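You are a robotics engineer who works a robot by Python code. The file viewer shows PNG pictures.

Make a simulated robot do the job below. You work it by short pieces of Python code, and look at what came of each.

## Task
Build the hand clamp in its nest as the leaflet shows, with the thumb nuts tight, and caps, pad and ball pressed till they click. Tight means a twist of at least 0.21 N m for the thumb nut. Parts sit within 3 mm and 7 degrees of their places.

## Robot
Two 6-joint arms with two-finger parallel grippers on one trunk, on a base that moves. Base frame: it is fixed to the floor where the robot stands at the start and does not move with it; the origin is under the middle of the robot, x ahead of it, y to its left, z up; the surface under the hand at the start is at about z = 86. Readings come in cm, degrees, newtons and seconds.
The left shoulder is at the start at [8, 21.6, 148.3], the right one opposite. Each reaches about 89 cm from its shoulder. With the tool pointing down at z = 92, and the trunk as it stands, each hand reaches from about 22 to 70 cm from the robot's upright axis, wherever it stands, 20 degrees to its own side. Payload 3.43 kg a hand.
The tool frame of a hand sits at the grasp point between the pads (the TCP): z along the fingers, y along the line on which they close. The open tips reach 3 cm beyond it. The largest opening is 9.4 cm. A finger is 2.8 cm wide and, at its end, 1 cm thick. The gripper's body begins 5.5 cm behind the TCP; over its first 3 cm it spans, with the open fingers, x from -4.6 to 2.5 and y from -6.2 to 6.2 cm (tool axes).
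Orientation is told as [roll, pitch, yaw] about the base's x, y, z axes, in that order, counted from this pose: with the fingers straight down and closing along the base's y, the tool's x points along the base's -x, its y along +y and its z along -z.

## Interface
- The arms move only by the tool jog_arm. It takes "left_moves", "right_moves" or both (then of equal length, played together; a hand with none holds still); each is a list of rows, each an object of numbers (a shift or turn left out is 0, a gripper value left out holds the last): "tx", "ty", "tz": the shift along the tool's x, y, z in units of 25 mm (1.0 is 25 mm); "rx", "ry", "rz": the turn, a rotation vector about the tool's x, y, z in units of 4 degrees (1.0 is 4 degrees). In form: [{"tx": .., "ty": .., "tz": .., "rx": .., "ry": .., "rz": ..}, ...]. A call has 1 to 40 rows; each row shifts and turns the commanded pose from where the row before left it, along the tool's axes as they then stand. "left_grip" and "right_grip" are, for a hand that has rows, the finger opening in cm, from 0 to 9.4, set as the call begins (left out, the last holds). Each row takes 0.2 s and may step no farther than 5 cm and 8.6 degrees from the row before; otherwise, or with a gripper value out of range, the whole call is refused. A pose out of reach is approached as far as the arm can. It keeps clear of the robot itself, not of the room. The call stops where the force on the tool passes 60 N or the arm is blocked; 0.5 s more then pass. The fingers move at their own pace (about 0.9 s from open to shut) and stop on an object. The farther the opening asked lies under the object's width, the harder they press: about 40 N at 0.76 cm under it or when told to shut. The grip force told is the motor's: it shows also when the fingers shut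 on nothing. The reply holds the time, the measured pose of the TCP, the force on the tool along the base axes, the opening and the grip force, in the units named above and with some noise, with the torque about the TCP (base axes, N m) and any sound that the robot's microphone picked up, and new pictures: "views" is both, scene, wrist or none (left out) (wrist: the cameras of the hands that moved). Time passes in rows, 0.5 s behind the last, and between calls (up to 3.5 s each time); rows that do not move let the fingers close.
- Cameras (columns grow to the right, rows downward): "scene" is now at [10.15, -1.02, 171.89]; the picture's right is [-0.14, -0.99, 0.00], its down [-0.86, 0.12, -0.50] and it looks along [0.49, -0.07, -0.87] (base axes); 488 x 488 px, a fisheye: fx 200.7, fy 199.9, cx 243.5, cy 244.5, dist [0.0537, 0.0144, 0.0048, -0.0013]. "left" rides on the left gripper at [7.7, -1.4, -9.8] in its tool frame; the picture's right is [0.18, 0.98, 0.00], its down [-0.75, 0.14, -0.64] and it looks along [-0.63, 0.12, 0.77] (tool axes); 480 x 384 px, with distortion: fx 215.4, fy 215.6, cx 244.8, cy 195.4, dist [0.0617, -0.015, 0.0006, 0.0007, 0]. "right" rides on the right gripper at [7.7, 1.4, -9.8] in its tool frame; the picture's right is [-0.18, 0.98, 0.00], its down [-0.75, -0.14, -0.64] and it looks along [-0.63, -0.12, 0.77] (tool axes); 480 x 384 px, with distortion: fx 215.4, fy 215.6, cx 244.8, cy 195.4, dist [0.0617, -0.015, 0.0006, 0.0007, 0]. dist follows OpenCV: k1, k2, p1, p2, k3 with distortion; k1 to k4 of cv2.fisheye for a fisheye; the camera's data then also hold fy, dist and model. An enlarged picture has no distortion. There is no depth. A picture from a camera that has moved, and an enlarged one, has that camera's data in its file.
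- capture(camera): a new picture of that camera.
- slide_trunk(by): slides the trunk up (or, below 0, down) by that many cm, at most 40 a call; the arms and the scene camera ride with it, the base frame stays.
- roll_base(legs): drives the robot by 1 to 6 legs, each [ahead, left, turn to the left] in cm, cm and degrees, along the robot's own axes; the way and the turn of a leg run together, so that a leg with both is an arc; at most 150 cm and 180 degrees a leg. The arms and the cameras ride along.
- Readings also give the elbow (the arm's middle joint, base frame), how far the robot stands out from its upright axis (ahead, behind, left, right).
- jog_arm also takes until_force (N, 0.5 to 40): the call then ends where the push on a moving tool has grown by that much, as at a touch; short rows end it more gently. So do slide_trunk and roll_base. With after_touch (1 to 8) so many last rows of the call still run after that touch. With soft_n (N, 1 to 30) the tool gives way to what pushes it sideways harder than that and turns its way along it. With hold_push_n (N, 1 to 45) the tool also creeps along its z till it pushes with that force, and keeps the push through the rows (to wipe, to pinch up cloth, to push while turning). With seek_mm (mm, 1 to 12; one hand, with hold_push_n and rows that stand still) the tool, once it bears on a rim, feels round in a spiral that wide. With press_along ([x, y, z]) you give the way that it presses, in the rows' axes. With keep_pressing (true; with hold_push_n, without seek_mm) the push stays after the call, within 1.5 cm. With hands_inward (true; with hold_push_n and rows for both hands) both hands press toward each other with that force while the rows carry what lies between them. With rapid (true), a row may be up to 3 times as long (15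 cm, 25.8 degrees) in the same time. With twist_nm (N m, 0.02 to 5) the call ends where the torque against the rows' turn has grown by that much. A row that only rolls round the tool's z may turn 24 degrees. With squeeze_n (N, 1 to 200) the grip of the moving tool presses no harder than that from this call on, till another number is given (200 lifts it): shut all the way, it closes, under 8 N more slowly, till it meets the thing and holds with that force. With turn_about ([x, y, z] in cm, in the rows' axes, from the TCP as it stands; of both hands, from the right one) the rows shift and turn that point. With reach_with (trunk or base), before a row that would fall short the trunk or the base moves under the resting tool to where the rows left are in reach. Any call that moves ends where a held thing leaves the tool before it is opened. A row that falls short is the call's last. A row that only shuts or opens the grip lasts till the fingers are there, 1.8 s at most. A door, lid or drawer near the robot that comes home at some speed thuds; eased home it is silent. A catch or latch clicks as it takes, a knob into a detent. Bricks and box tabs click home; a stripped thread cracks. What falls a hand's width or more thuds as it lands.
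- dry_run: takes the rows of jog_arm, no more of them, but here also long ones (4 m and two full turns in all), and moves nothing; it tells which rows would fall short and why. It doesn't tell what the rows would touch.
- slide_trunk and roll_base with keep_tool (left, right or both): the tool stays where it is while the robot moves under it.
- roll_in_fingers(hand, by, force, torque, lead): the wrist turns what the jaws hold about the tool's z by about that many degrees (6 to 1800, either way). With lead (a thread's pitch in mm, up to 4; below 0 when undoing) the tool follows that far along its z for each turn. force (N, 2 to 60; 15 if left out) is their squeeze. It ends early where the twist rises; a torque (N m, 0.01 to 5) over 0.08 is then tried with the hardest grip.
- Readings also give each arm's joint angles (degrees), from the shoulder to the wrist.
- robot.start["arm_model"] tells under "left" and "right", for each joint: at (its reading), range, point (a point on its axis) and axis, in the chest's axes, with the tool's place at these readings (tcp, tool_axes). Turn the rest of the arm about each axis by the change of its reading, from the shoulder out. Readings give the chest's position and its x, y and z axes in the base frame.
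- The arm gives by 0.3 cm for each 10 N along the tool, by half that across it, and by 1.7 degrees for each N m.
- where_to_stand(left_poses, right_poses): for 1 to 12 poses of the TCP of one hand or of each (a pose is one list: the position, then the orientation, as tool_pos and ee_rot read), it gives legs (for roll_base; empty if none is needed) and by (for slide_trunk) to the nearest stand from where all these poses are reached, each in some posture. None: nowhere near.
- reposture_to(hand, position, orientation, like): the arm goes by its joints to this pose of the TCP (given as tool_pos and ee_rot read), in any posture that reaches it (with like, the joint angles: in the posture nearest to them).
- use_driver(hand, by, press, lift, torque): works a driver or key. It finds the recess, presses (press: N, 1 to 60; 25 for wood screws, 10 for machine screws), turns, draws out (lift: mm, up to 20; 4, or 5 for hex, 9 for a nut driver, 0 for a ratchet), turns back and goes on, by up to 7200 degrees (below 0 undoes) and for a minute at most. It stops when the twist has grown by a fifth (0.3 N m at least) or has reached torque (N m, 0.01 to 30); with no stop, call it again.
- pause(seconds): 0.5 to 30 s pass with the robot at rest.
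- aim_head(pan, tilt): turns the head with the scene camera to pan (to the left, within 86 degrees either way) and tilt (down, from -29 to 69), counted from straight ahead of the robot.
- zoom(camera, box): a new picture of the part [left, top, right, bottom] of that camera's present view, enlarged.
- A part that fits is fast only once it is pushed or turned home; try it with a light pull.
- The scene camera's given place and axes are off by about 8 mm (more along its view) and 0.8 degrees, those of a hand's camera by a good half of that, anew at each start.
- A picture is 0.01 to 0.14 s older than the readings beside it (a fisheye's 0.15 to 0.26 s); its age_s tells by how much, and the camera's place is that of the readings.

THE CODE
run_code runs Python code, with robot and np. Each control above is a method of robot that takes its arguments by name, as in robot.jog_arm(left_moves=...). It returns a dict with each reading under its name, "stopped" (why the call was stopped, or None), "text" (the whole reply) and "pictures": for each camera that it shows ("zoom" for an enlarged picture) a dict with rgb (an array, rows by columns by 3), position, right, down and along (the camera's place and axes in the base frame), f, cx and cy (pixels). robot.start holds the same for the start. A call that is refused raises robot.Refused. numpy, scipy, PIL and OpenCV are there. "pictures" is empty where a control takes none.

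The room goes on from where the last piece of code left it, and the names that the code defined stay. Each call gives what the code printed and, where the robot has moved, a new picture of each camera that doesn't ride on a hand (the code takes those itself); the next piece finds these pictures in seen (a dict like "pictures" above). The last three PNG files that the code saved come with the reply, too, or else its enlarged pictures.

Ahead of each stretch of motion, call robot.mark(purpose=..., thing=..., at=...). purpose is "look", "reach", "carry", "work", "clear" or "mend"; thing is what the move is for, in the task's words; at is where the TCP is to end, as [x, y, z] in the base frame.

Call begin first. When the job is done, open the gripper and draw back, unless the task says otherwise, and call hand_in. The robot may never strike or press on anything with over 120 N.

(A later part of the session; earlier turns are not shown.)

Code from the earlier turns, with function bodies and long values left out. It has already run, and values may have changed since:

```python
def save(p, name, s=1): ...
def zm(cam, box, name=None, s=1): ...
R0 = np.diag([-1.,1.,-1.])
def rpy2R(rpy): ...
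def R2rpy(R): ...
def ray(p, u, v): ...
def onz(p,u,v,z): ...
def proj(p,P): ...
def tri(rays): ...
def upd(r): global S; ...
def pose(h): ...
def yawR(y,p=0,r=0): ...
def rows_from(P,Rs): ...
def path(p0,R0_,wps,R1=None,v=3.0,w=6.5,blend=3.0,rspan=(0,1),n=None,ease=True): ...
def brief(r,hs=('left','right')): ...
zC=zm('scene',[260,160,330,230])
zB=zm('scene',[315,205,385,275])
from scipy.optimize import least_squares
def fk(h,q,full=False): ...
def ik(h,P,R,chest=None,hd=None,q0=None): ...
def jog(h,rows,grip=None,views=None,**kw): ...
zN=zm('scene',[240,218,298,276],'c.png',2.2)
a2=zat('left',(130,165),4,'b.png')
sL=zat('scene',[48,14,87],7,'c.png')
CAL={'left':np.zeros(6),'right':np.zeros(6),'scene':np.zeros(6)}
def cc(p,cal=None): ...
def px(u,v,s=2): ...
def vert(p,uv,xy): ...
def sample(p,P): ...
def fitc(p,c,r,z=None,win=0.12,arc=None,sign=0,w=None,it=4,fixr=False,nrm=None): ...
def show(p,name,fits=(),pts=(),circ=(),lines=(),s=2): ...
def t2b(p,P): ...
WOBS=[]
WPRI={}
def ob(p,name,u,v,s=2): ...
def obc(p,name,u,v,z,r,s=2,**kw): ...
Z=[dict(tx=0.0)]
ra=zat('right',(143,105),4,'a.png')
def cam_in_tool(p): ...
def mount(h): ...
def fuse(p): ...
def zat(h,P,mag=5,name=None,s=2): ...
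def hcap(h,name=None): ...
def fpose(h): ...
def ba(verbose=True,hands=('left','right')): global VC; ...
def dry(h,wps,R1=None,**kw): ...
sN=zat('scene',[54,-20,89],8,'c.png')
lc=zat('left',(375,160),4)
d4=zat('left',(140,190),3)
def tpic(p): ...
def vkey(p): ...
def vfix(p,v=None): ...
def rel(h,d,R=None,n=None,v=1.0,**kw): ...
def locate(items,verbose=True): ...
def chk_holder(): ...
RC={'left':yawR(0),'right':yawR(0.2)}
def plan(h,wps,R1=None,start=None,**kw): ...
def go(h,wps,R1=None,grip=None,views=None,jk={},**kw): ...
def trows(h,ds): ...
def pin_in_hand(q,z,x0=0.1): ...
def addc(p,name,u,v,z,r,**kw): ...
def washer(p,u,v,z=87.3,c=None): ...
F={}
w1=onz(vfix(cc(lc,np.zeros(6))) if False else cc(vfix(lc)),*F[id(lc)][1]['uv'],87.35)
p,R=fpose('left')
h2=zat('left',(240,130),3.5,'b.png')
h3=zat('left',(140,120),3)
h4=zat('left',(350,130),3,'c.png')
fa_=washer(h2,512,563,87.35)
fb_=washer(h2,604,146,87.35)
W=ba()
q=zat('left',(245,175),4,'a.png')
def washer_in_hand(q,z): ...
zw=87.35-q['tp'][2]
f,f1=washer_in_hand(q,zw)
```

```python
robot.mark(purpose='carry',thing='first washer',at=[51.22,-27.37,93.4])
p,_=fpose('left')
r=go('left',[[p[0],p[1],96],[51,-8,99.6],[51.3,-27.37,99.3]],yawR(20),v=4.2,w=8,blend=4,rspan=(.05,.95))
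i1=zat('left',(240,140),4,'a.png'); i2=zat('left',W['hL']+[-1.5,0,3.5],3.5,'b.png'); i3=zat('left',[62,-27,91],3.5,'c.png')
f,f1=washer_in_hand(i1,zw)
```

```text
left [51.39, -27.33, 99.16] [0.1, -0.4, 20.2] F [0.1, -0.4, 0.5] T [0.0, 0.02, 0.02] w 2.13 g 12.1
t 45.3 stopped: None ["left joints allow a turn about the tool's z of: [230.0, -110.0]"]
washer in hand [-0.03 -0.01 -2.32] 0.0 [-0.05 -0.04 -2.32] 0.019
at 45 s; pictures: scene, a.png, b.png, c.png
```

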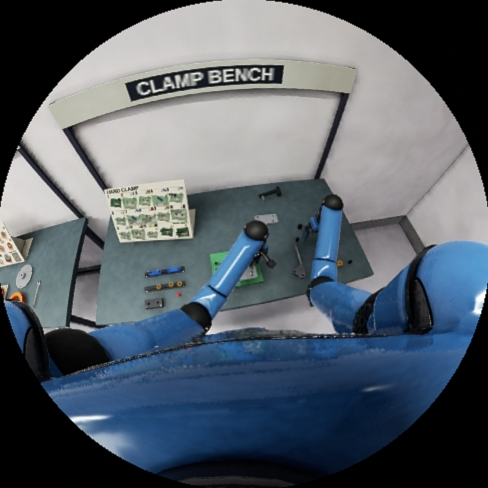

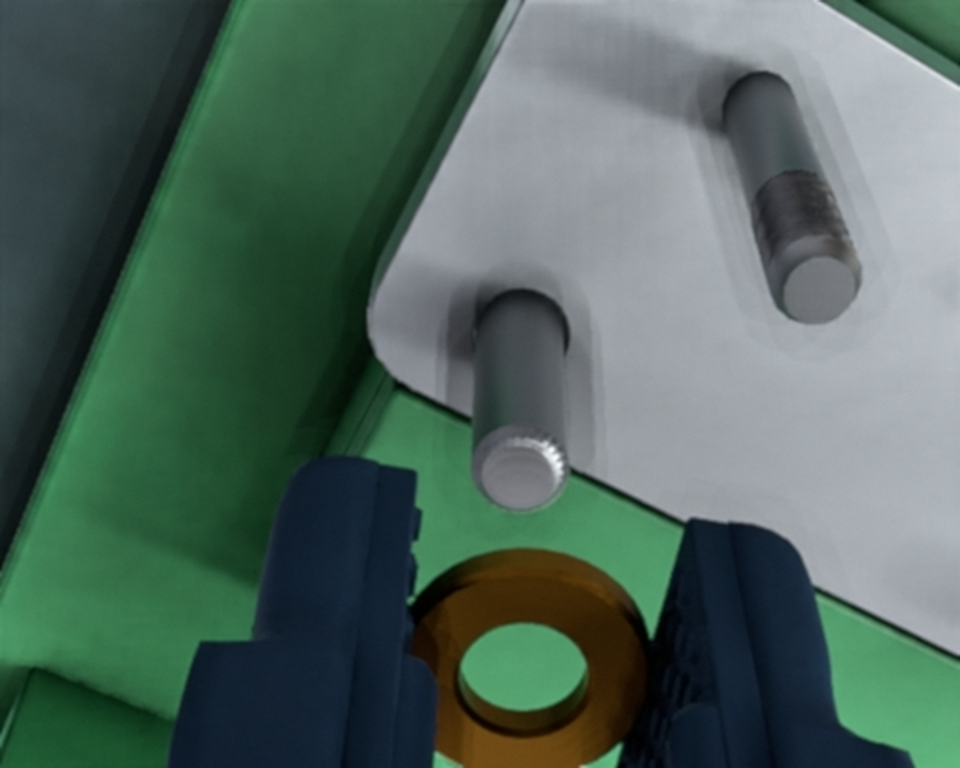

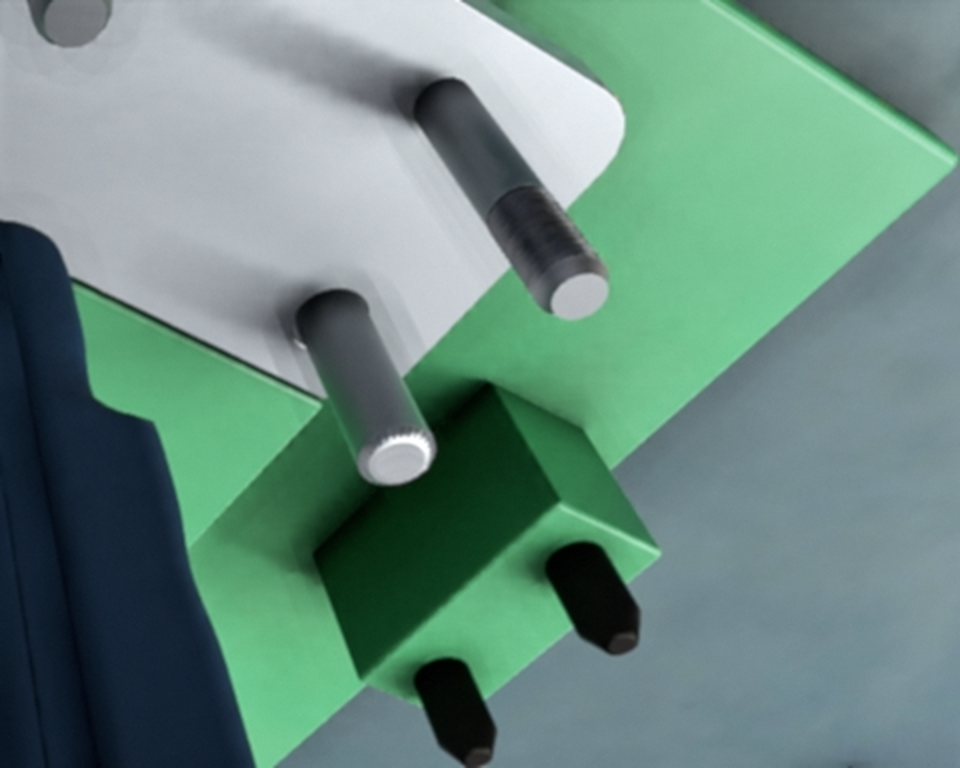

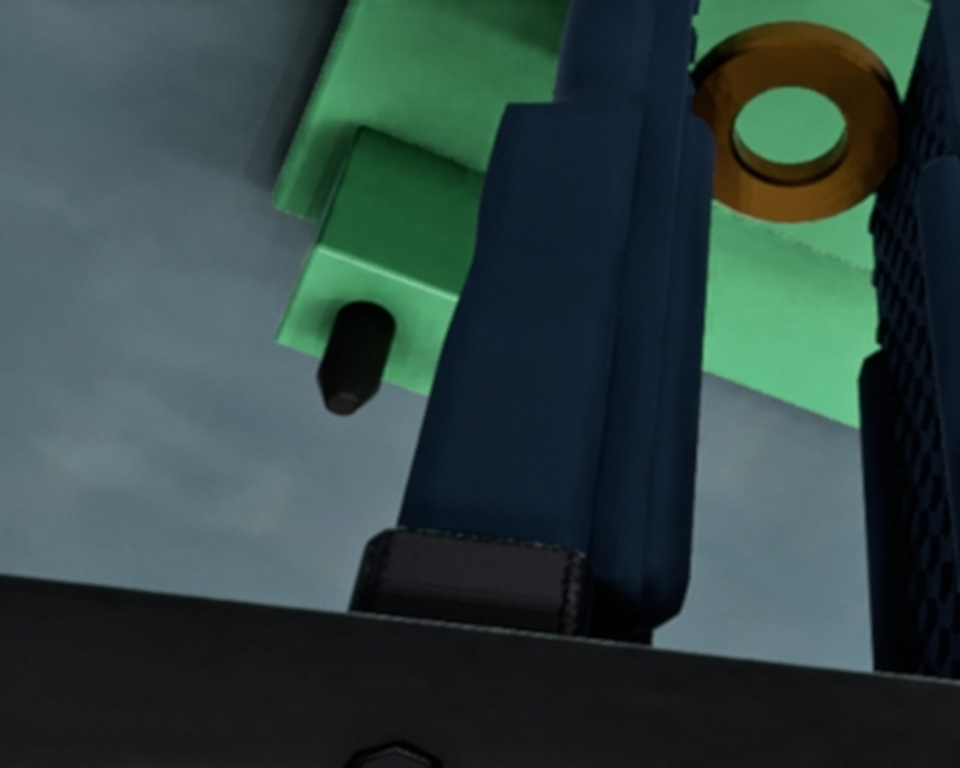

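```python
fs=[obc(i1,'sR',818,290,94.94,.3,win=.05,fixr=True),obc(i2,'sL',580,296,94.9,.3,win=.05,fixr=True)]
ob(i2,'pa1',622,643); ob(i2,'pa2',479,758); ob(i2,'sa1',560,502); ob(i2,'sa2',660,551)
ob(i3,'pb2',343,403); ob(d4,'pb2',320,633); ob(i3,'sb2',320,246); ob(d4,'sb2',283,497); ob(d4,'pb1',465,646); WPRI['pb1']=(np.array([62,-26,92.5]),[5,5,.05])
del WPRI['sL']
W=ba(); print({k:W[k] for k in ('hL','hR','sL','sR','pa1','pa2','pb1','pb2','sa1','sb2')})
def pintop(q,c,z=93.47,r=.5):
    """top of a chamfered pin, from its outline on the far side and flanks"""
    c=np.r_[c[:2],z]; a=np.degrees(np.arctan2(*(c-cc(q)['position'])[1::-1]))
    f=fitc(q,c-[0,0,.15],r,arc=[(a-100,a-50),(a+50,a+100),(a-30,a+30)],fixr=True,win=.15); f['c']=f['c']+[0,0,.15]; return f
v1=vfix(i1); v2=vfix(i2)
print(onz(cc(v1),*px(519,477),93.47),onz(cc(v2),*px(398,461),93.47))
fR=pintop(v1,onz(cc(v1),*px(519,477),93.47)); fL=pintop(v2,onz(cc(v2),*px(398,461),93.47)); print(fR['c'],fR['rms'],fL['c'],fL['rms'],v1['tp'])
```

```text
cal L [-0.05 -0.51 -0.32  0.3  -0.   -0.01] sd [0.02 0.06 0.07 0.17 0.09 0.06]
cal R [ 0.02 -0.09  0.06  0.32  0.15 -0.34] sd [0.04 0.06 0.07 0.21 0.13 0.1 ]
g [ 1.41  0.1   2.99  2.48 -6.41  2.16  3.94]
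worst [('tip', 'left', 0.072), ('tip', 'right', 0.064), ('tip', 'right', 0.048), ('cap1', 'left', 0.046), ('p2', 'left', 0.041), ('r2', 'left', 0.039)]
view corr max [0.05 0.05 0.05 0.05 0.02 0.16]
{'hL': array([ 50.88, -18.71,  90.25]), 'hR': array([ 51.26, -27.37,  90.26]), 'sL': array([ 47.58, -19.81,  94.88]), 'sR': array([ 47.85, -26.52,  94.94]), 'pa1': array([ 52.27, -12.14,  92.46]), 'pa2': array([ 55.37, -11.99,  92.45]), 'pb1': array([ 61.69, -26.72,  92.5 ]), 'pb2': array([ 61.82, -29.06,  92.48]), 'sa1': array([ 51.51, -13.32,  90.54]), 'sb2': array([ 60.71, -30.28,  90.6 ])}
[ 51.32 -27.38  93.47] [ 50.92 -18.65  93.47]
[ 51.26 -27.4   93.47] 0.03666439602375793 [ 50.94 -18.61  93.47] 0.0075648943232823895 [ 51.33 -27.32  99.22]
at 45 s; pictures: none, as the robot has not moved
```

```python
PR=np.array([51.30,-27.38,93.47]); PL=np.array([50.93,-18.64,93.47])
def tcp_by(q,names,rs=None):
    """the TCP's place, corrected by stud tops seen in picture q"""
    its=[]
    for n in names:
        f=fitc(q,W[n],.3,win=.12,fixr=True,it=2); f=fitc(q,f['c'],.3,win=.04,fixr=True); its.append((q,f['uv'],W[n]))
    v=locate(its,False); return vfix(q,v)
r=go('left',[[PR[0]+.03,PR[1]+.02,96.5]],start=v1['tp'],v=1.0)
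q=zat('left',(260,150),3.5); qq=tcp_by(q,['sR']); d=PR-(qq['tp']+qq['tR']@R0@f['c']); print(q['tp'],qq['tp'],'d',d)
show(qq,'a.png',circ=[(PR,.35),(W['sR'],.3)]);
```

```text
left [51.44, -27.36, 96.23] [0.2, -0.3, 20.1] F [-0.2, -0.2, 0.8] T [-0.01, 0.0, 0.01] w 2.13 g 11.6
t 46.6 stopped: None ["left joints allow a turn about the tool's z of: [230.0, -110.0]"]
[ 51.46 -27.42  96.3 ] [ 51.45 -27.38  96.32] d [-0.13  0.01 -0.52]
at 47 s; pictures: scene, a.png
```

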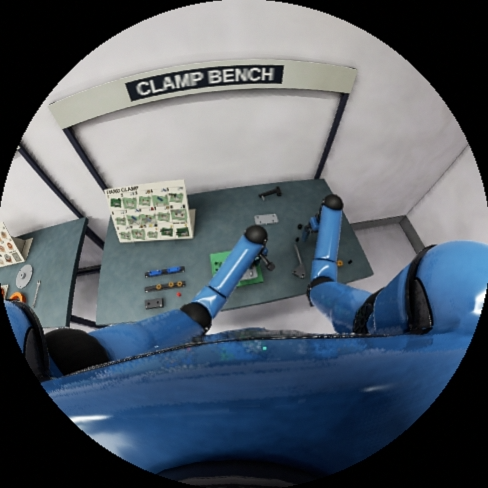

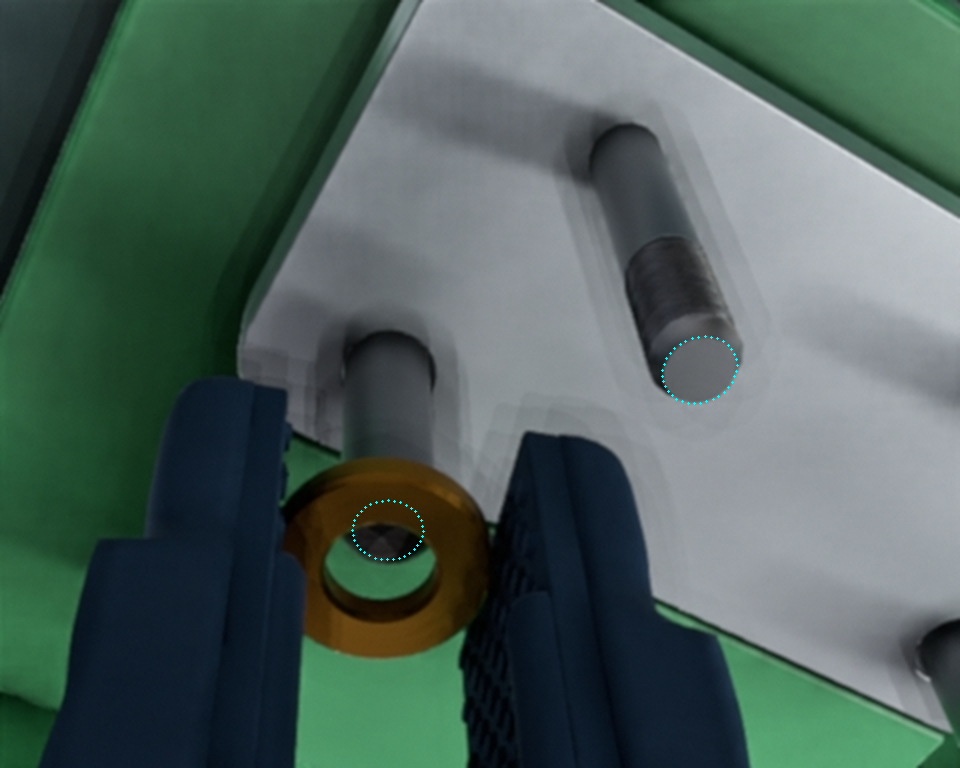

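```python
r=jog('left',trows('left',[[d[0],d[1],0]]+[[0,0,-.2]]*3+[[0,0,-.45]]*5),until_force=4)
q=zat('left',(260,150),3.5,'a.png'); print(q['tp'])
```

```text
left [51.34, -27.37, 93.67] [-0.3, -0.1, 20.2] F [-0.4, 0.0, 0.9] T [-0.01, -0.01, -0.03] w 2.13 g 11.8
t 48.9 stopped: None ["left joints allow a turn about the tool's z of: [230.0, -110.0]"]
[ 51.39 -27.34  93.64]
at 49 s; pictures: scene, a.png
```

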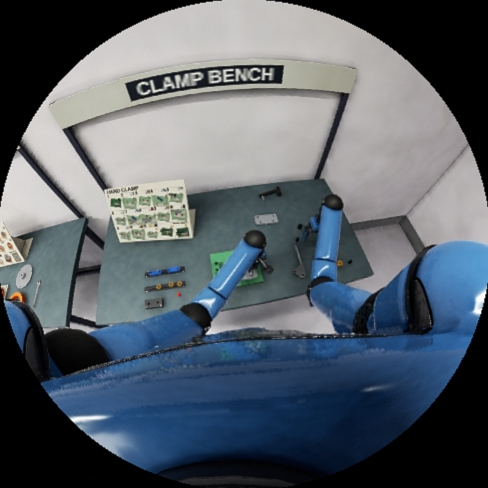

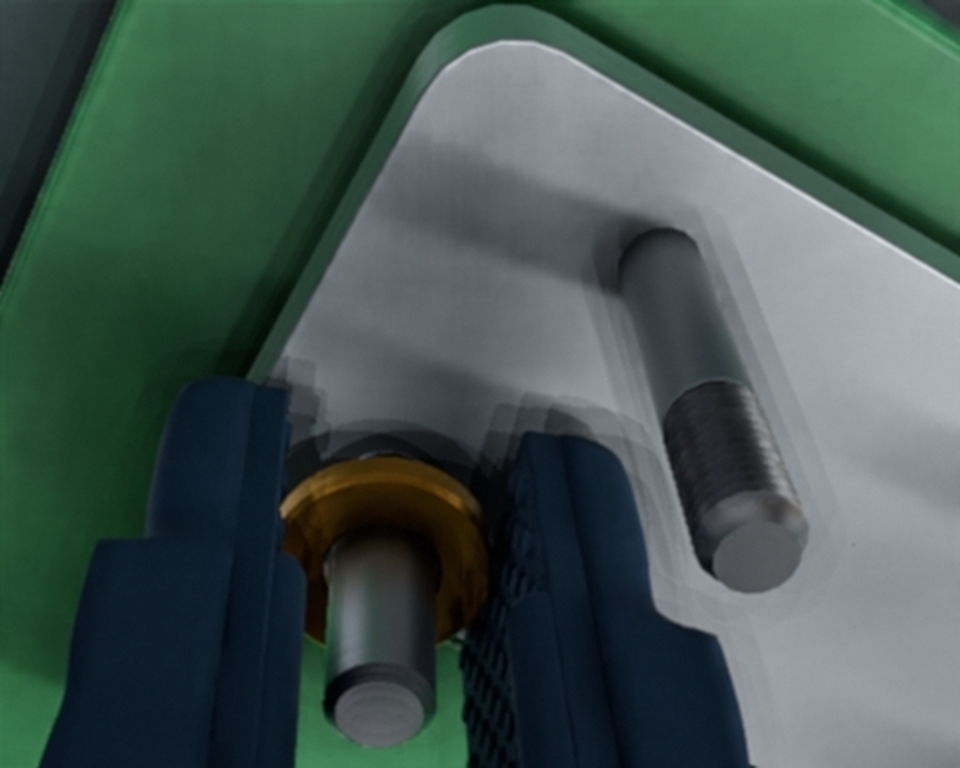

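```python
def fetch_washer(n,thing,via=None):
    global zw
    w=W[n]; robot.mark(purpose='reach',thing=thing,at=[w[0],w[1],89.6])
    p,R=fpose('left')
    go('left',(via if via is not None else [[p[0],p[1],99.8]])+[[w[0]+.5,w[1]-5,98],[w[0],w[1],92.0]],yawR(90),grip=3.5,v=4.4,w=8.4,blend=3.5,rspan=(.06,.94))
    q=zat('left',(240,140),3.5); f=washer(q,0,0,c=w); f=washer(q,0,0,c=f['c']); print('washer',f['c'],round(f['r'],3),round(f['rms'],3),'tcp',q['tp'])
    assert f['rms']<0.02 and abs(f['r']-1.09)<0.06
    go('left',[[f['c'][0],f['c'][1],89.5]],start=q['tp'],v=1.1)
    r=jog('left',Z,grip=0.0,squeeze_n=15)
    q=zat('left',(245,175),4); zw=w[2]-q['tp'][2]; f,f1=washer_in_hand(q,zw); show(tpic(q),'a.png',[f,f1]); return f
robot.mark(purpose='clear',thing='first washer',at=[51.3,-27.4,99.5])
r=jog('left',Z,grip=3.2)
q=zat('left',(260,150),3.5,'b.png')
f=fetch_washer('w2','second washer')
```

```text
left [51.37, -27.39, 93.72] [-0.3, -0.1, 20.2] F [0.9, -0.9, 0.1] T [0.0, 0.03, 0.0] w 3.25 g 0.1
t 49.8 stopped: None ["left joints allow a turn about the tool's z of: [230.0, -110.0]"]
left [48.5, 15.63, 91.8] [-0.3, 0.0, 90.4] F [0.5, -0.8, 1.1] T [0.01, 0.0, 0.01] w 3.53 g 0.0
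t 53.3 stopped: None ["left joints allow a turn about the tool's z of: [240.0, -100.0]"]
washer [48.92 15.77 87.4 ] 1.083 0.003 tcp [48.46 15.65 91.86]
left [48.78, 15.75, 89.59] [-0.3, -0.1, 90.4] F [-0.7, 0.4, 0.1] T [0.0, -0.01, -0.02] w 3.53 g 0.0
t 54.3 stopped: None ["left joints allow a turn about the tool's z of: [240.0, -100.0]"]
left [48.79, 15.74, 89.58] [-0.3, -0.1, 90.4] F [0.5, 0.5, 0.1] T [0.03, 0.0, -0.02] w 2.12 g 11.8
t 56.2 stopped: None ["left joints allow a turn about the tool's z of: [240.0, -100.0]"]
washer in hand [-0.01 -0.01 -2.21] 0.004 [-0.02 -0.01 -2.21] 0.004
at 56 s; pictures: scene, b.png, a.png
```

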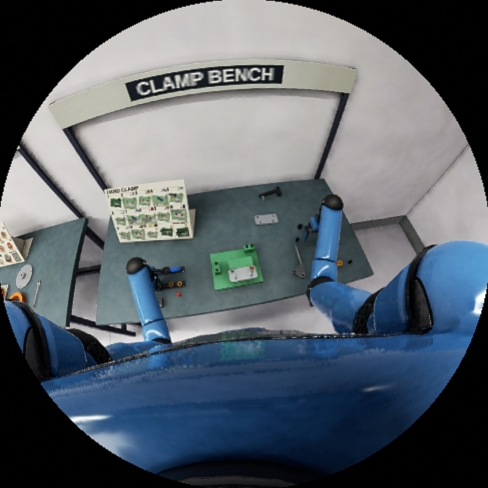

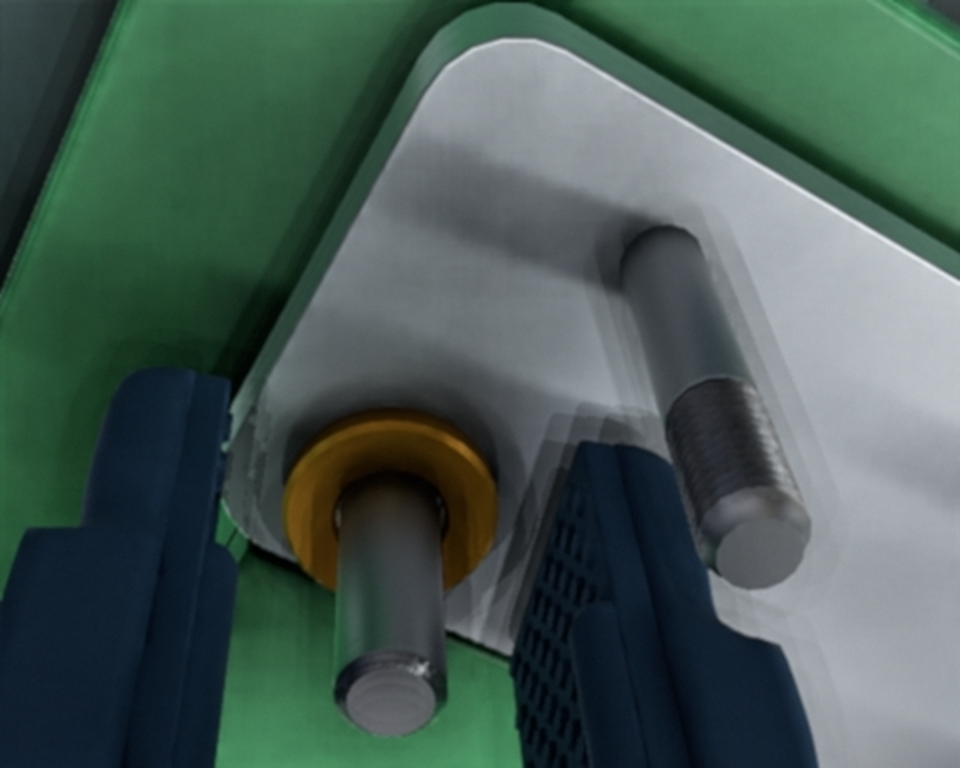

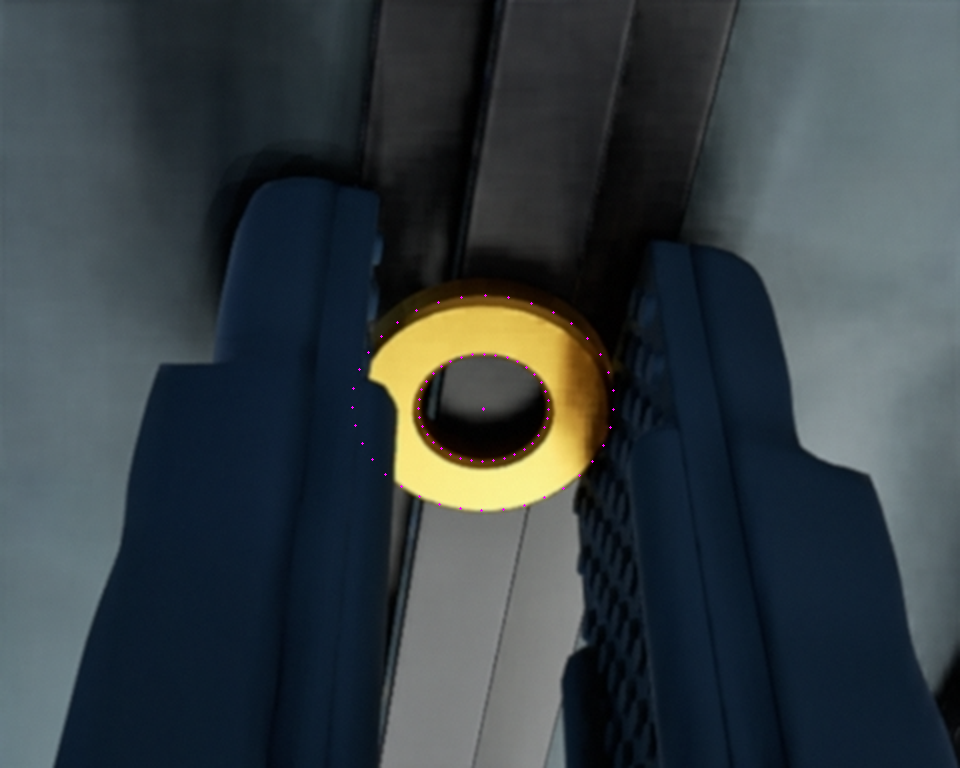

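```python
def put_washer(P,f,yaw,stud,zend,thing,via):
    robot.mark(purpose='carry',thing=thing,at=[P[0],P[1],zend])
    p,_=fpose('left'); zh=P[2]-f['c'][2]+0.4
    go('left',[[p[0],p[1],95.5]]+via+[[P[0],P[1],zh+.7]],yawR(yaw),v=4.2,w=8,blend=4,rspan=(.05,.92))
    for k in range(3):
        q=zat('left',(235,150),3); qq=tcp_by(q,[stud]); d=P-(qq['tp']+qq['tR']@R0@f['c']); print(q['tp'],qq['tp'],'d',d)
        show(qq,'a.png',circ=[(P,.35),(W[stud],.3)]); assert np.linalg.norm(q['tp']-qq['tp'])<0.3
        if np.hypot(*d[:2])<0.15: break
        jog('left',trows('left',[[d[0]/2,d[1]/2,min(0,(zh+.25-qq['tp'][2])/2)]]*2))
    dz=qq['tp'][2]-zend; n=int(np.ceil((dz-1.0)/.45))
    r=jog('left',trows('left',[[d[0],d[1],-.1]]+[[0,0,-.3]]*3+[[0,0,-(dz-1.0)/n]]*n),until_force=4)
    q=zat('left',(235,150),3,'b.png'); print(q['tp']); return r
r=put_washer(PL,f,40,'sL',93.45,'second washer',[[51,-12,98.3]])
```

```text
left [51.48, -18.61, 96.53] [0.0, -0.3, 40.3] F [1.0, -0.5, 0.4] T [0.0, 0.02, 0.0] w 2.14 g 11.7
t 59.8 stopped: None ["left joints allow a turn about the tool's z of: [240.0, -90.0]"]
[ 51.51 -18.67  96.61] [ 51.47 -18.65  96.61] d [-0.54  0.02 -0.93]
left [50.74, -18.66, 96.3] [0.0, -0.3, 40.3] F [0.1, 0.1, 0.3] T [-0.02, -0.01, -0.02] w 2.14 g 12.2
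t 60.7 stopped: None ["left joints allow a turn about the tool's z of: [240.0, -90.0]"]
[ 50.79 -18.66  96.32] [ 50.8  -18.66  96.32] d [ 0.13  0.03 -0.64]
left [50.79, -18.58, 93.46] [0.0, -0.4, 40.3] F [0.6, 0.4, -0.6] T [0.0, 0.01, 0.04] w 2.14 g 12.1
t 63.0 stopped: None ["left joints allow a turn about the tool's z of: [240.0, -90.0]"]
[ 50.88 -18.55  93.53]
at 63 s; pictures: scene, a.png, b.png
```

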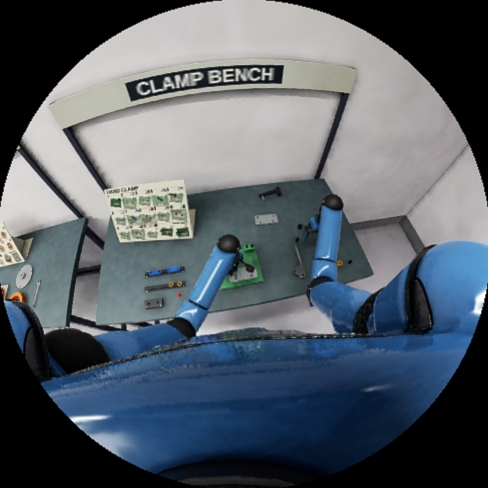

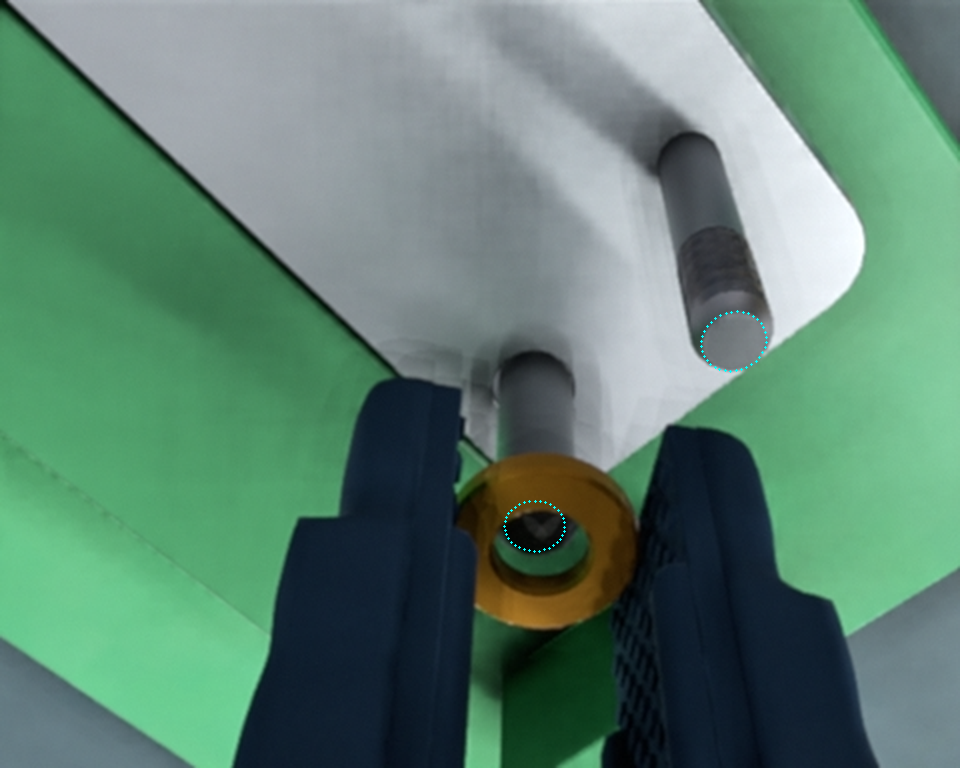

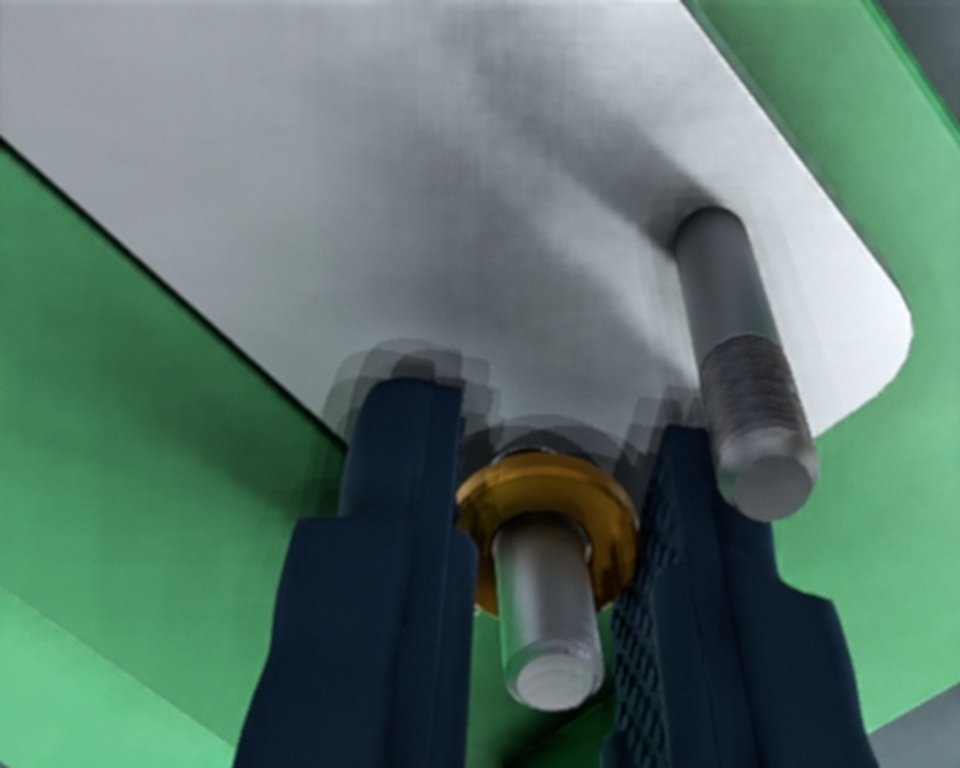

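```python
robot.mark(purpose='clear',thing='second washer',at=[50.9,-18.6,98])
r=jog('left',Z,grip=3.2)
j1=zat('left',(235,150),3,'c.png')
sA=zat('scene',[99,-45,87],12,'a.png')
rh=zat('right',(300,60),3,'b.png')
```

```text
left [50.87, -18.55, 93.64] [0.0, -0.4, 40.3] F [0.0, 0.9, 0.1] T [-0.03, 0.03, -0.04] w 3.22 g 0.1
t 64.2 stopped: None ["left joints allow a turn about the tool's z of: [240.0, -90.0]"]
at 64 s; pictures: scene, c.png, a.png, b.png
```

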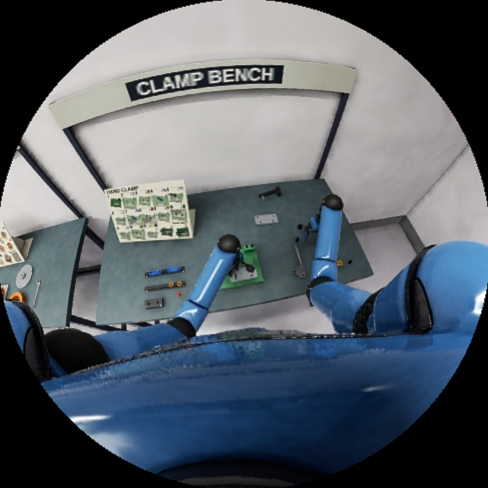

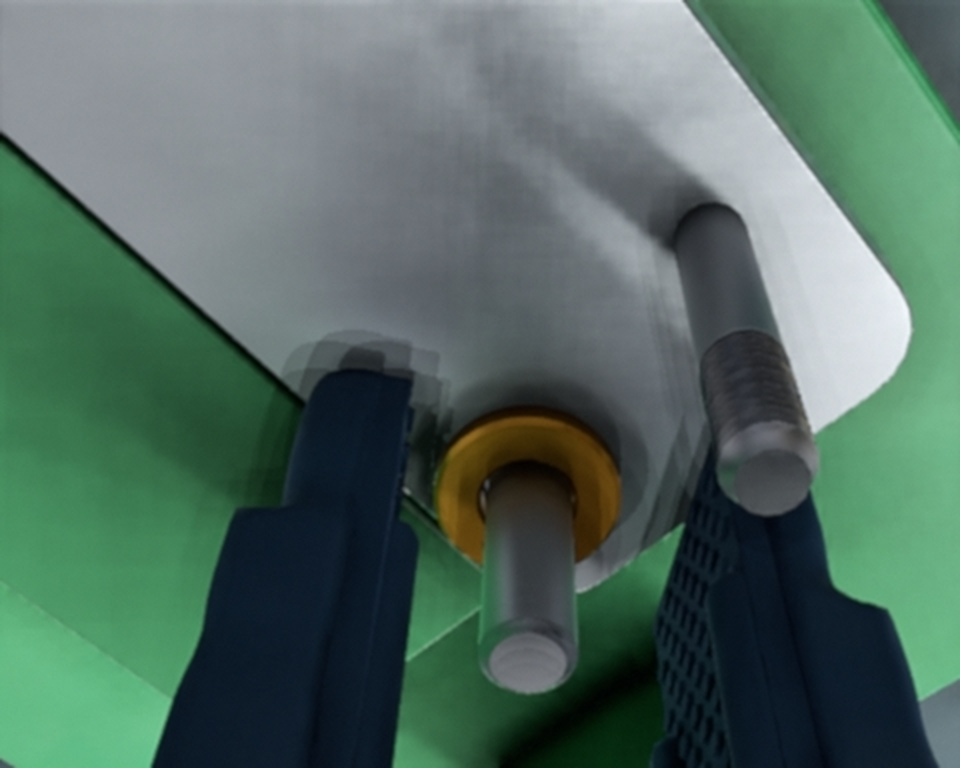

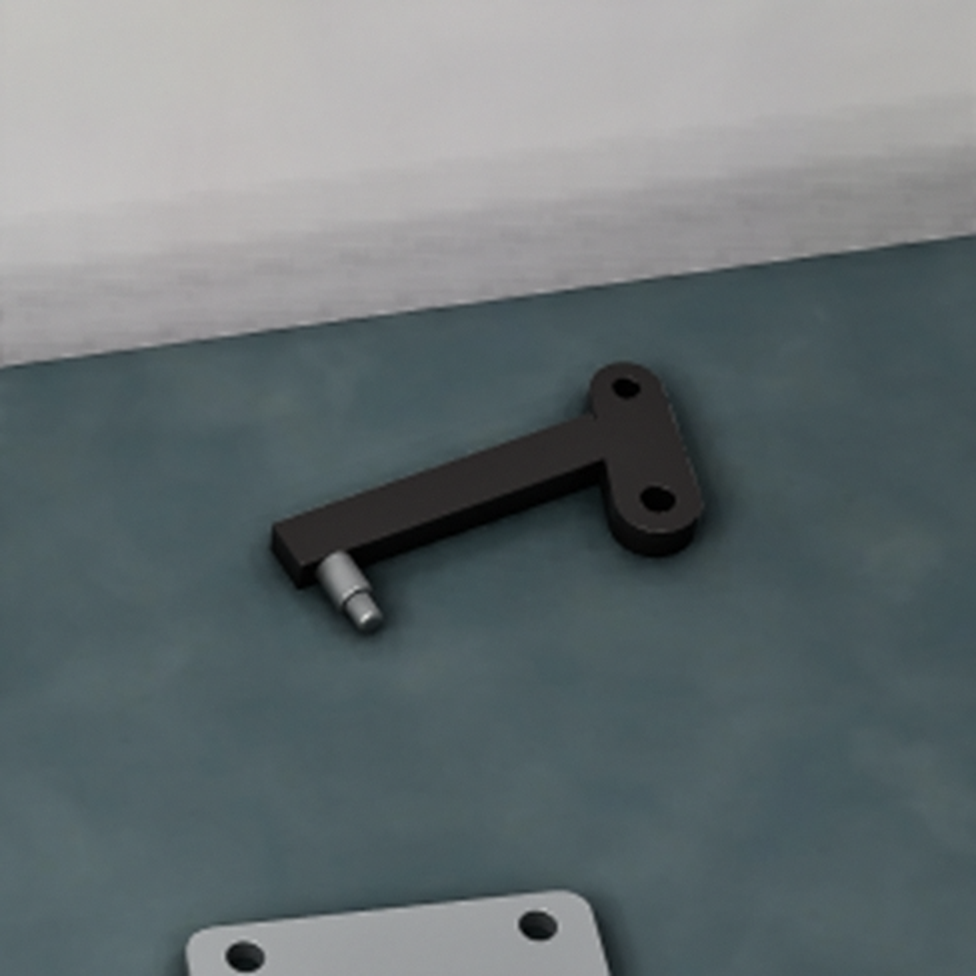

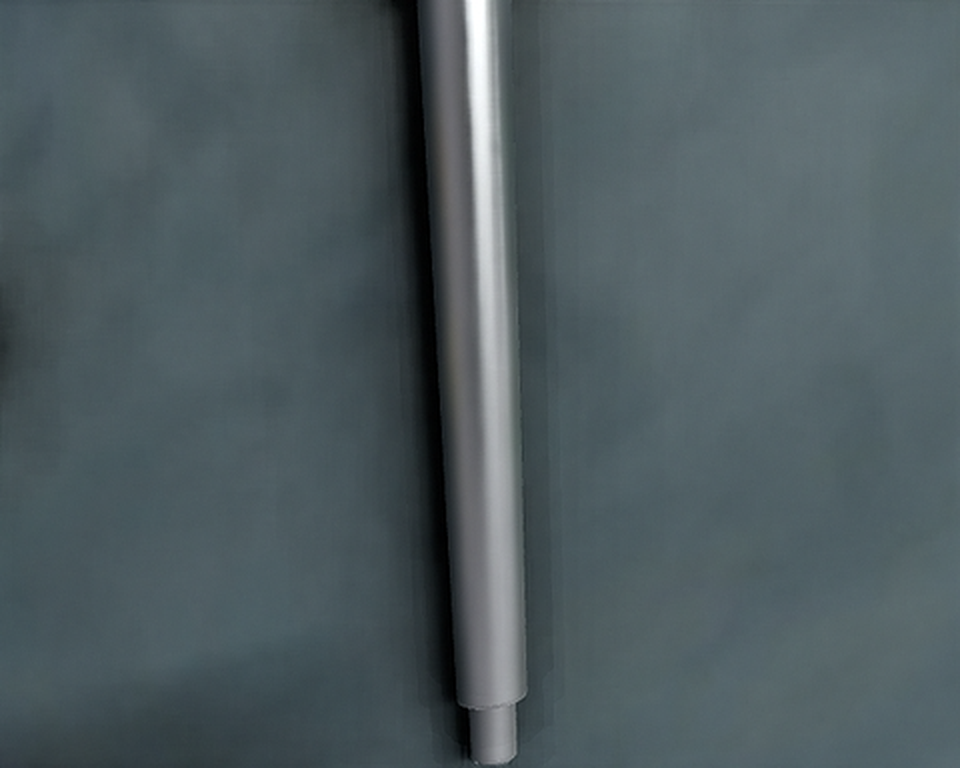

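```python
sL['h']='scene'; zB['h']='scene'; zC['h']='scene'
sR_=zat('scene',[55,-52,87],7,'a.png')
SO=[(zN,px(811,548,2.2),'hR'),(zN,px(486,604,2.2),'hL'),(zN,px(849,587,2.2),'sR'),(zN,px(581,633,2.2),'sL'),(zN,px(229,549,2.2),'pa1'),(zN,px(203,443,2.2),'pa2'),(zN,px(790,157,2.2),'pb2'),
    (sN,px(735,491),'hR'),(sN,px(431,545),'hL'),(sN,px(733,548),'sR'),(sN,px(483,592),'sL'),(sN,px(184,501),'pa1'),(sN,px(169,398),'pa2'),(sN,px(736,121),'pb2'),
    (sL,px(307,454),'w1'),(sL,px(433,436),'w2'),(sL,px(602,398),'w3'),(sL,px(716,386),'w4'),(sL,px(256,710),'rv2'),(sL,px(475,668),'rv1'),(sL,px(711,516),'cap1'),
    (zB,px(455,349),'ball'),(zB,px(312,480),'nut1')]
def sres(x):
    o=[]
    for p,uv,n in SO:
        a,d=ray(cc(p,x),*uv); o+=list(np.cross(W[n]-a,d)/0.08)
    return np.r_[o,x/np.array([.6,.6,.9,.6,.6,.6])]
s=least_squares(sres,np.zeros(6),loss='soft_l1'); CAL['scene']=s.x; print(s.x,(np.linalg.norm(s.fun[:-6].reshape(-1,3),axis=1)*.08).round(2))
for zt in (87.2,87.6):
    A=cc(sA); hp=onz(A,*px(657,499),zt); hl=onz(A,*px(626,387),zt)
    e=[onz(A,*px(*uv),zt) for uv in ((273,527),(592,414),(298,566),(606,458))]
    dirb=(e[1]-e[0])+(e[3]-e[2]); dirb/=-np.linalg.norm(dirb); nb=np.array([dirb[1],-dirb[0],0])
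    print(zt,hp,hl,'bar dir',np.degrees(np.arctan2(dirb[1],dirb[0])).round(1),'link hole (along,across)',((hl-hp)@dirb).round(2),((hl-hp)@nb).round(2),'edges',[(round((x-hp)@dirb,2),round((x-hp)@nb,2)) for x in e])
print('thickness',vert(A,px(298,566),onz(A,*px(297,586),86.03)))
Hq=vfix(ra)
for zt in (87.2,87.4,87.6):
    f1=fitc(Hq,onz(cc(Hq),*px(314,171),zt),.54); f2=fitc(Hq,onz(cc(Hq),*px(672,315),zt),.44); print(zt,f1['c'],round(f1['r'],3),f2['c'],round(f2['r'],3),np.linalg.norm(f1['c']-f2['c']))
Rq=cc(vfix(rh)); zr_=86.65
print([onz(Rq,*px(*uv),zr_) for uv in ((420,5),(512,5),(457,690),(526,690),(470,745),(517,745),(494,752))])
print([onz(cc(Hq),*px(*uv),zr_) for uv in ((447,630),(525,595),(519,765),(609,765))])
```

```text
[-0.03  0.14  0.12 -0.32  0.62  0.26] [0.12 0.11 0.17 0.15 0.09 0.07 0.1  0.17 0.17 0.17 0.22 0.2  0.2  0.21
 0.05 0.05 0.05 0.05 0.04 0.06 0.05 0.07 0.06]
87.2 [ 96.6  -51.61  87.2 ] [101.48 -51.77  87.2 ] bar dir 106.7 link hole (along,across) -1.56 4.63 edges [(np.float64(11.51), np.float64(4.01)), (np.float64(0.02), np.float64(4.05)), (np.float64(11.56), np.float64(2.24)), (np.float64(0.58), np.float64(2.2))]
87.6 [ 96.23 -51.45  87.6 ] [101.08 -51.61  87.6 ] bar dir 106.7 link hole (along,across) -1.55 4.6 edges [(np.float64(11.46), np.float64(3.99)), (np.float64(0.02), np.float64(4.03)), (np.float64(11.5), np.float64(2.23)), (np.float64(0.57), np.float64(2.19))]
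thickness [ 95.68 -39.97  86.91]
87.2 [ 45.57 -50.41  87.2 ] 0.559 [ 47.78 -46.96  87.2 ] 0.46 4.095519558027472
87.4 [ 45.54 -50.3   87.4 ] 0.554 [ 47.74 -46.89  87.4 ] 0.456 4.059416383057588
87.6 [ 45.52 -50.2   87.6 ] 0.549 [ 47.7  -46.81  87.6 ] 0.452 4.0228497713510505
[array([ 51.05, -51.93,  86.65]), array([ 51.26, -50.74,  86.65]), array([ 60.25, -51.73,  86.65]), array([ 60.46, -50.54,  86.65]), array([ 61.29, -51.53,  86.65]), array([ 61.44, -50.7 ,  86.65]), array([ 61.5 , -51.11,  86.65])]
[array([ 51.26, -51.92,  86.65]), array([ 50.97, -50.62,  86.65]), array([ 53.4 , -51.89,  86.65]), array([ 53.63, -50.59,  86.65])]
at 64 s; pictures: a.png
```

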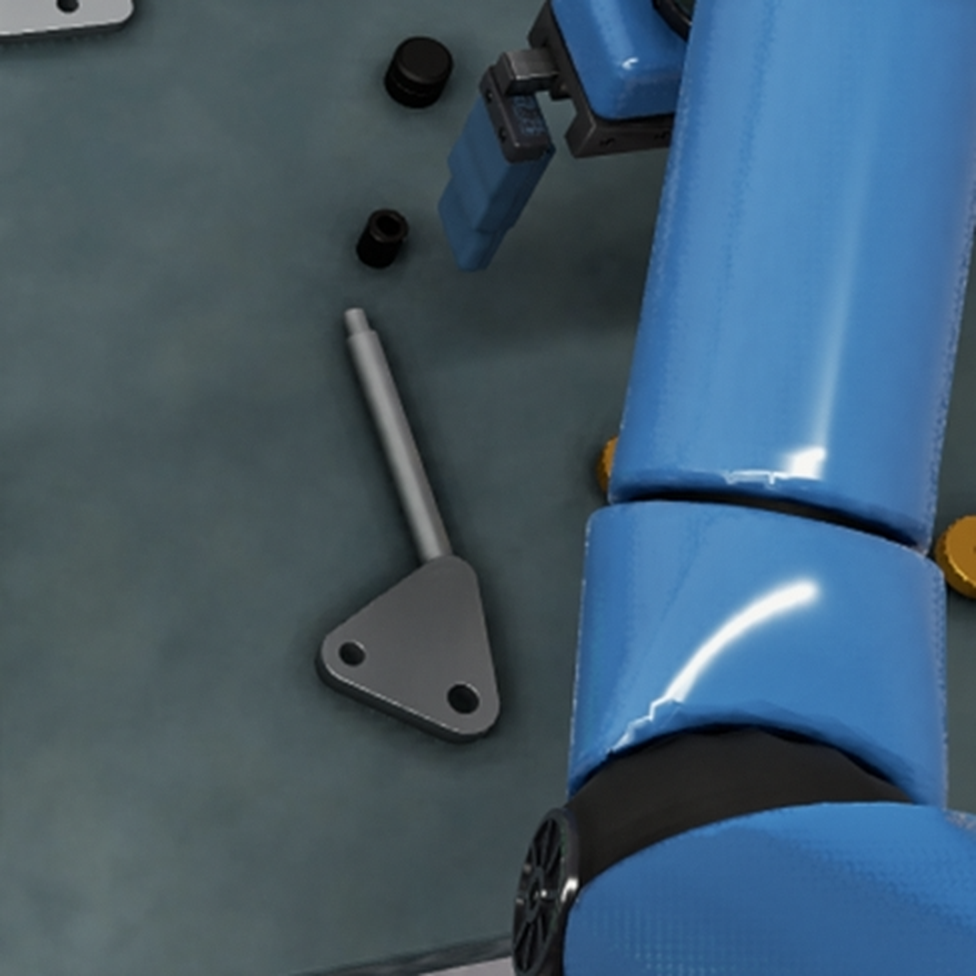

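```python
k1=tri([ray(cc(vfix(h3)),*px(324,131)),ray(cc(vfix(lc)),*px(175,731))]); k2=tri([ray(cc(vfix(h3)),*px(423,602)),ray(cc(vfix(lc)),*px(447,760))])
print(k1,k2,np.linalg.norm(k1[0]-k2[0])); kc=(k1[0]+k2[0])/2; ka=np.degrees(np.arctan2(*(k2[0]-k1[0])[1::-1])); print(kc,ka)
for p,uv in ((a2,((370,712),(638,739))),):
    fs=[fitc(vfix(p),onz(cc(vfix(p)),*px(*x),87.35),.44) for x in uv]; print([(f['c'],round(f['r'],3)) for f in fs],np.linalg.norm(fs[0]['c']-fs[1]['c'])); LK2=[f['c'] for f in fs]
robot.mark(purpose='reach',thing='link with pins',at=[kc[0],kc[1],89.85])
p,_=fpose('left')
r=go('left',[[p[0],p[1],99.5],[kc[0],kc[1]-5,98],[kc[0],kc[1],93.6]],yawR(ka),grip=3.4,v=4.4,w=8,blend=3.5,rspan=(.08,.92))
k3=zat('left',(245,140),3.5,'a.png')
```

```text
(array([56.25, 15.6 , 89.93]), [0.01072357038400996, 0.010723570384018064]) (array([56.13, 20.16, 89.77]), [0.0009461501685609848, 0.0009461501685628472]) 4.571384701678642
[56.19 17.88 89.85] 91.44336502721774
[(array([56.87,  6.25, 87.35]), np.float64(0.438)), (array([56.67, 10.72, 87.35]), np.float64(0.435))] 4.470885057363198
left [56.17, 17.9, 93.7] [-0.1, -0.2, 91.4] F [0.8, 0.0, -0.4] T [-0.01, -0.02, 0.04] w 3.41 g 0.2
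t 67.3 stopped: None ["left joints allow a turn about the tool's z of: [240.0, -90.0]"]
at 67 s; pictures: scene, a.png
```

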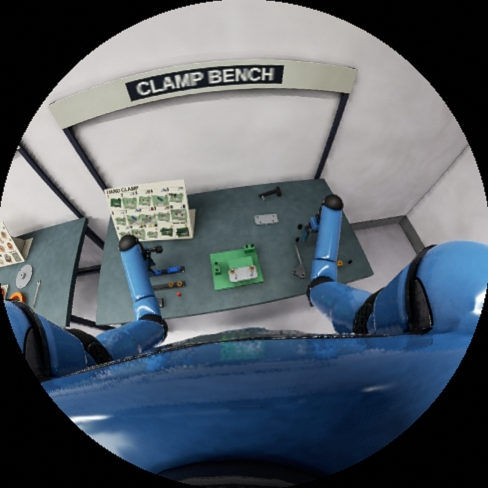

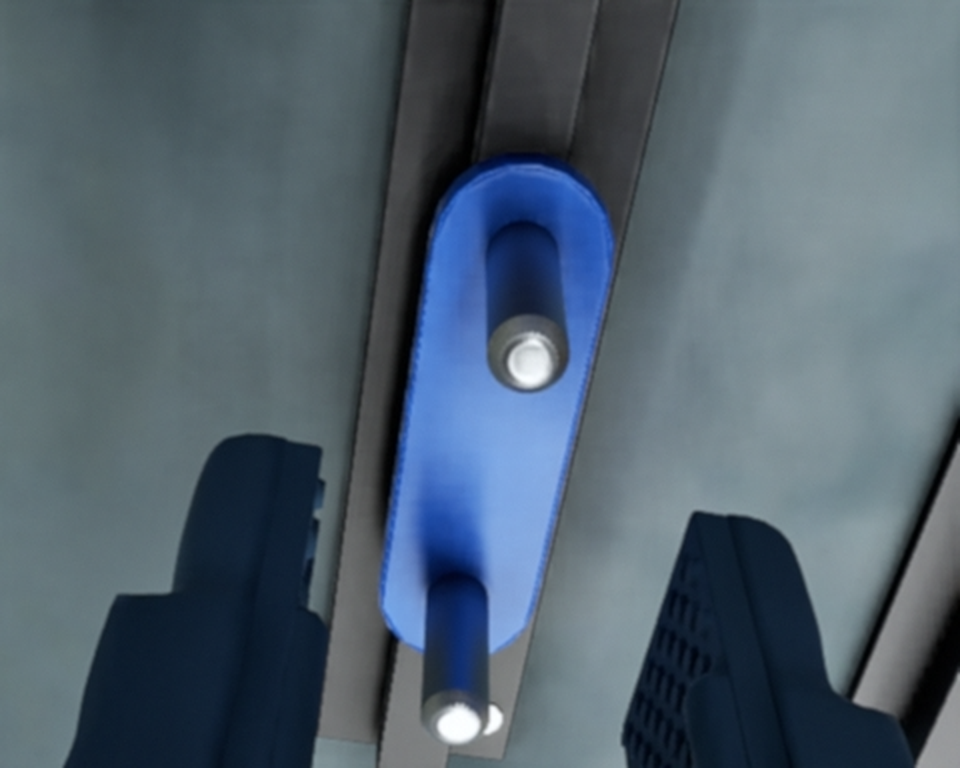

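```python
ob(k3,'k1',529,359); ob(k3,'k2',458,722); ob(h3,'k1',324,131); ob(h3,'k2',423,602); ob(lc,'k1',175,731); ob(lc,'k2',447,760); ob(h3,'r7',664,692); ob(h3,'r8',582,715)
W=ba(); print(W['k1'],W['k2'],np.linalg.norm(W['k1']-W['k2']),W['r7'],W['r8'],W['r4'],vfix(k3)['tp'])
kc=(W['k1']+W['k2'])/2
r=go('left',[[kc[0],kc[1],89.8]],start=vfix(k3)['tp'],v=1.3)
k4=zat('left',(245,175),3.5,'a.png'); print(k4['tp'])
```

```text
cal L [-0.05 -0.52 -0.31  0.27  0.02 -0.01] sd [0.02 0.05 0.07 0.13 0.08 0.06]
cal R [ 0.03 -0.1   0.07  0.29  0.14 -0.34] sd [0.04 0.06 0.07 0.18 0.13 0.1 ]
g [ 1.41  0.1   2.99  2.47 -6.39  2.16  3.95]
worst [('tip', 'left', 0.073), ('tip', 'right', 0.063), ('tip', 'right', 0.048), ('cap1', 'left', 0.045), ('p2', 'left', 0.04), ('r2', 'left', 0.04)]
view corr max [0.05 0.06 0.05 0.06 0.02 0.16]
[56.24 15.6  89.94] [56.03 20.04 89.94] 4.44598751678873 [54.62 23.44 86.17] [55.53 23.5  86.94] [56.46  3.53 87.  ] [56.19 17.88 93.71]
left [55.88, 17.64, 89.72] [-0.2, -0.3, 91.6] F [0.2, 0.1, 0.0] T [0.03, -0.01, -0.03] w 3.41 g 0.0
t 68.6 stopped: None ["left joints allow a turn about the tool's z of: [240.0, -90.0]"]
[55.87 17.64 89.74]
at 69 s; pictures: scene, a.png
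```

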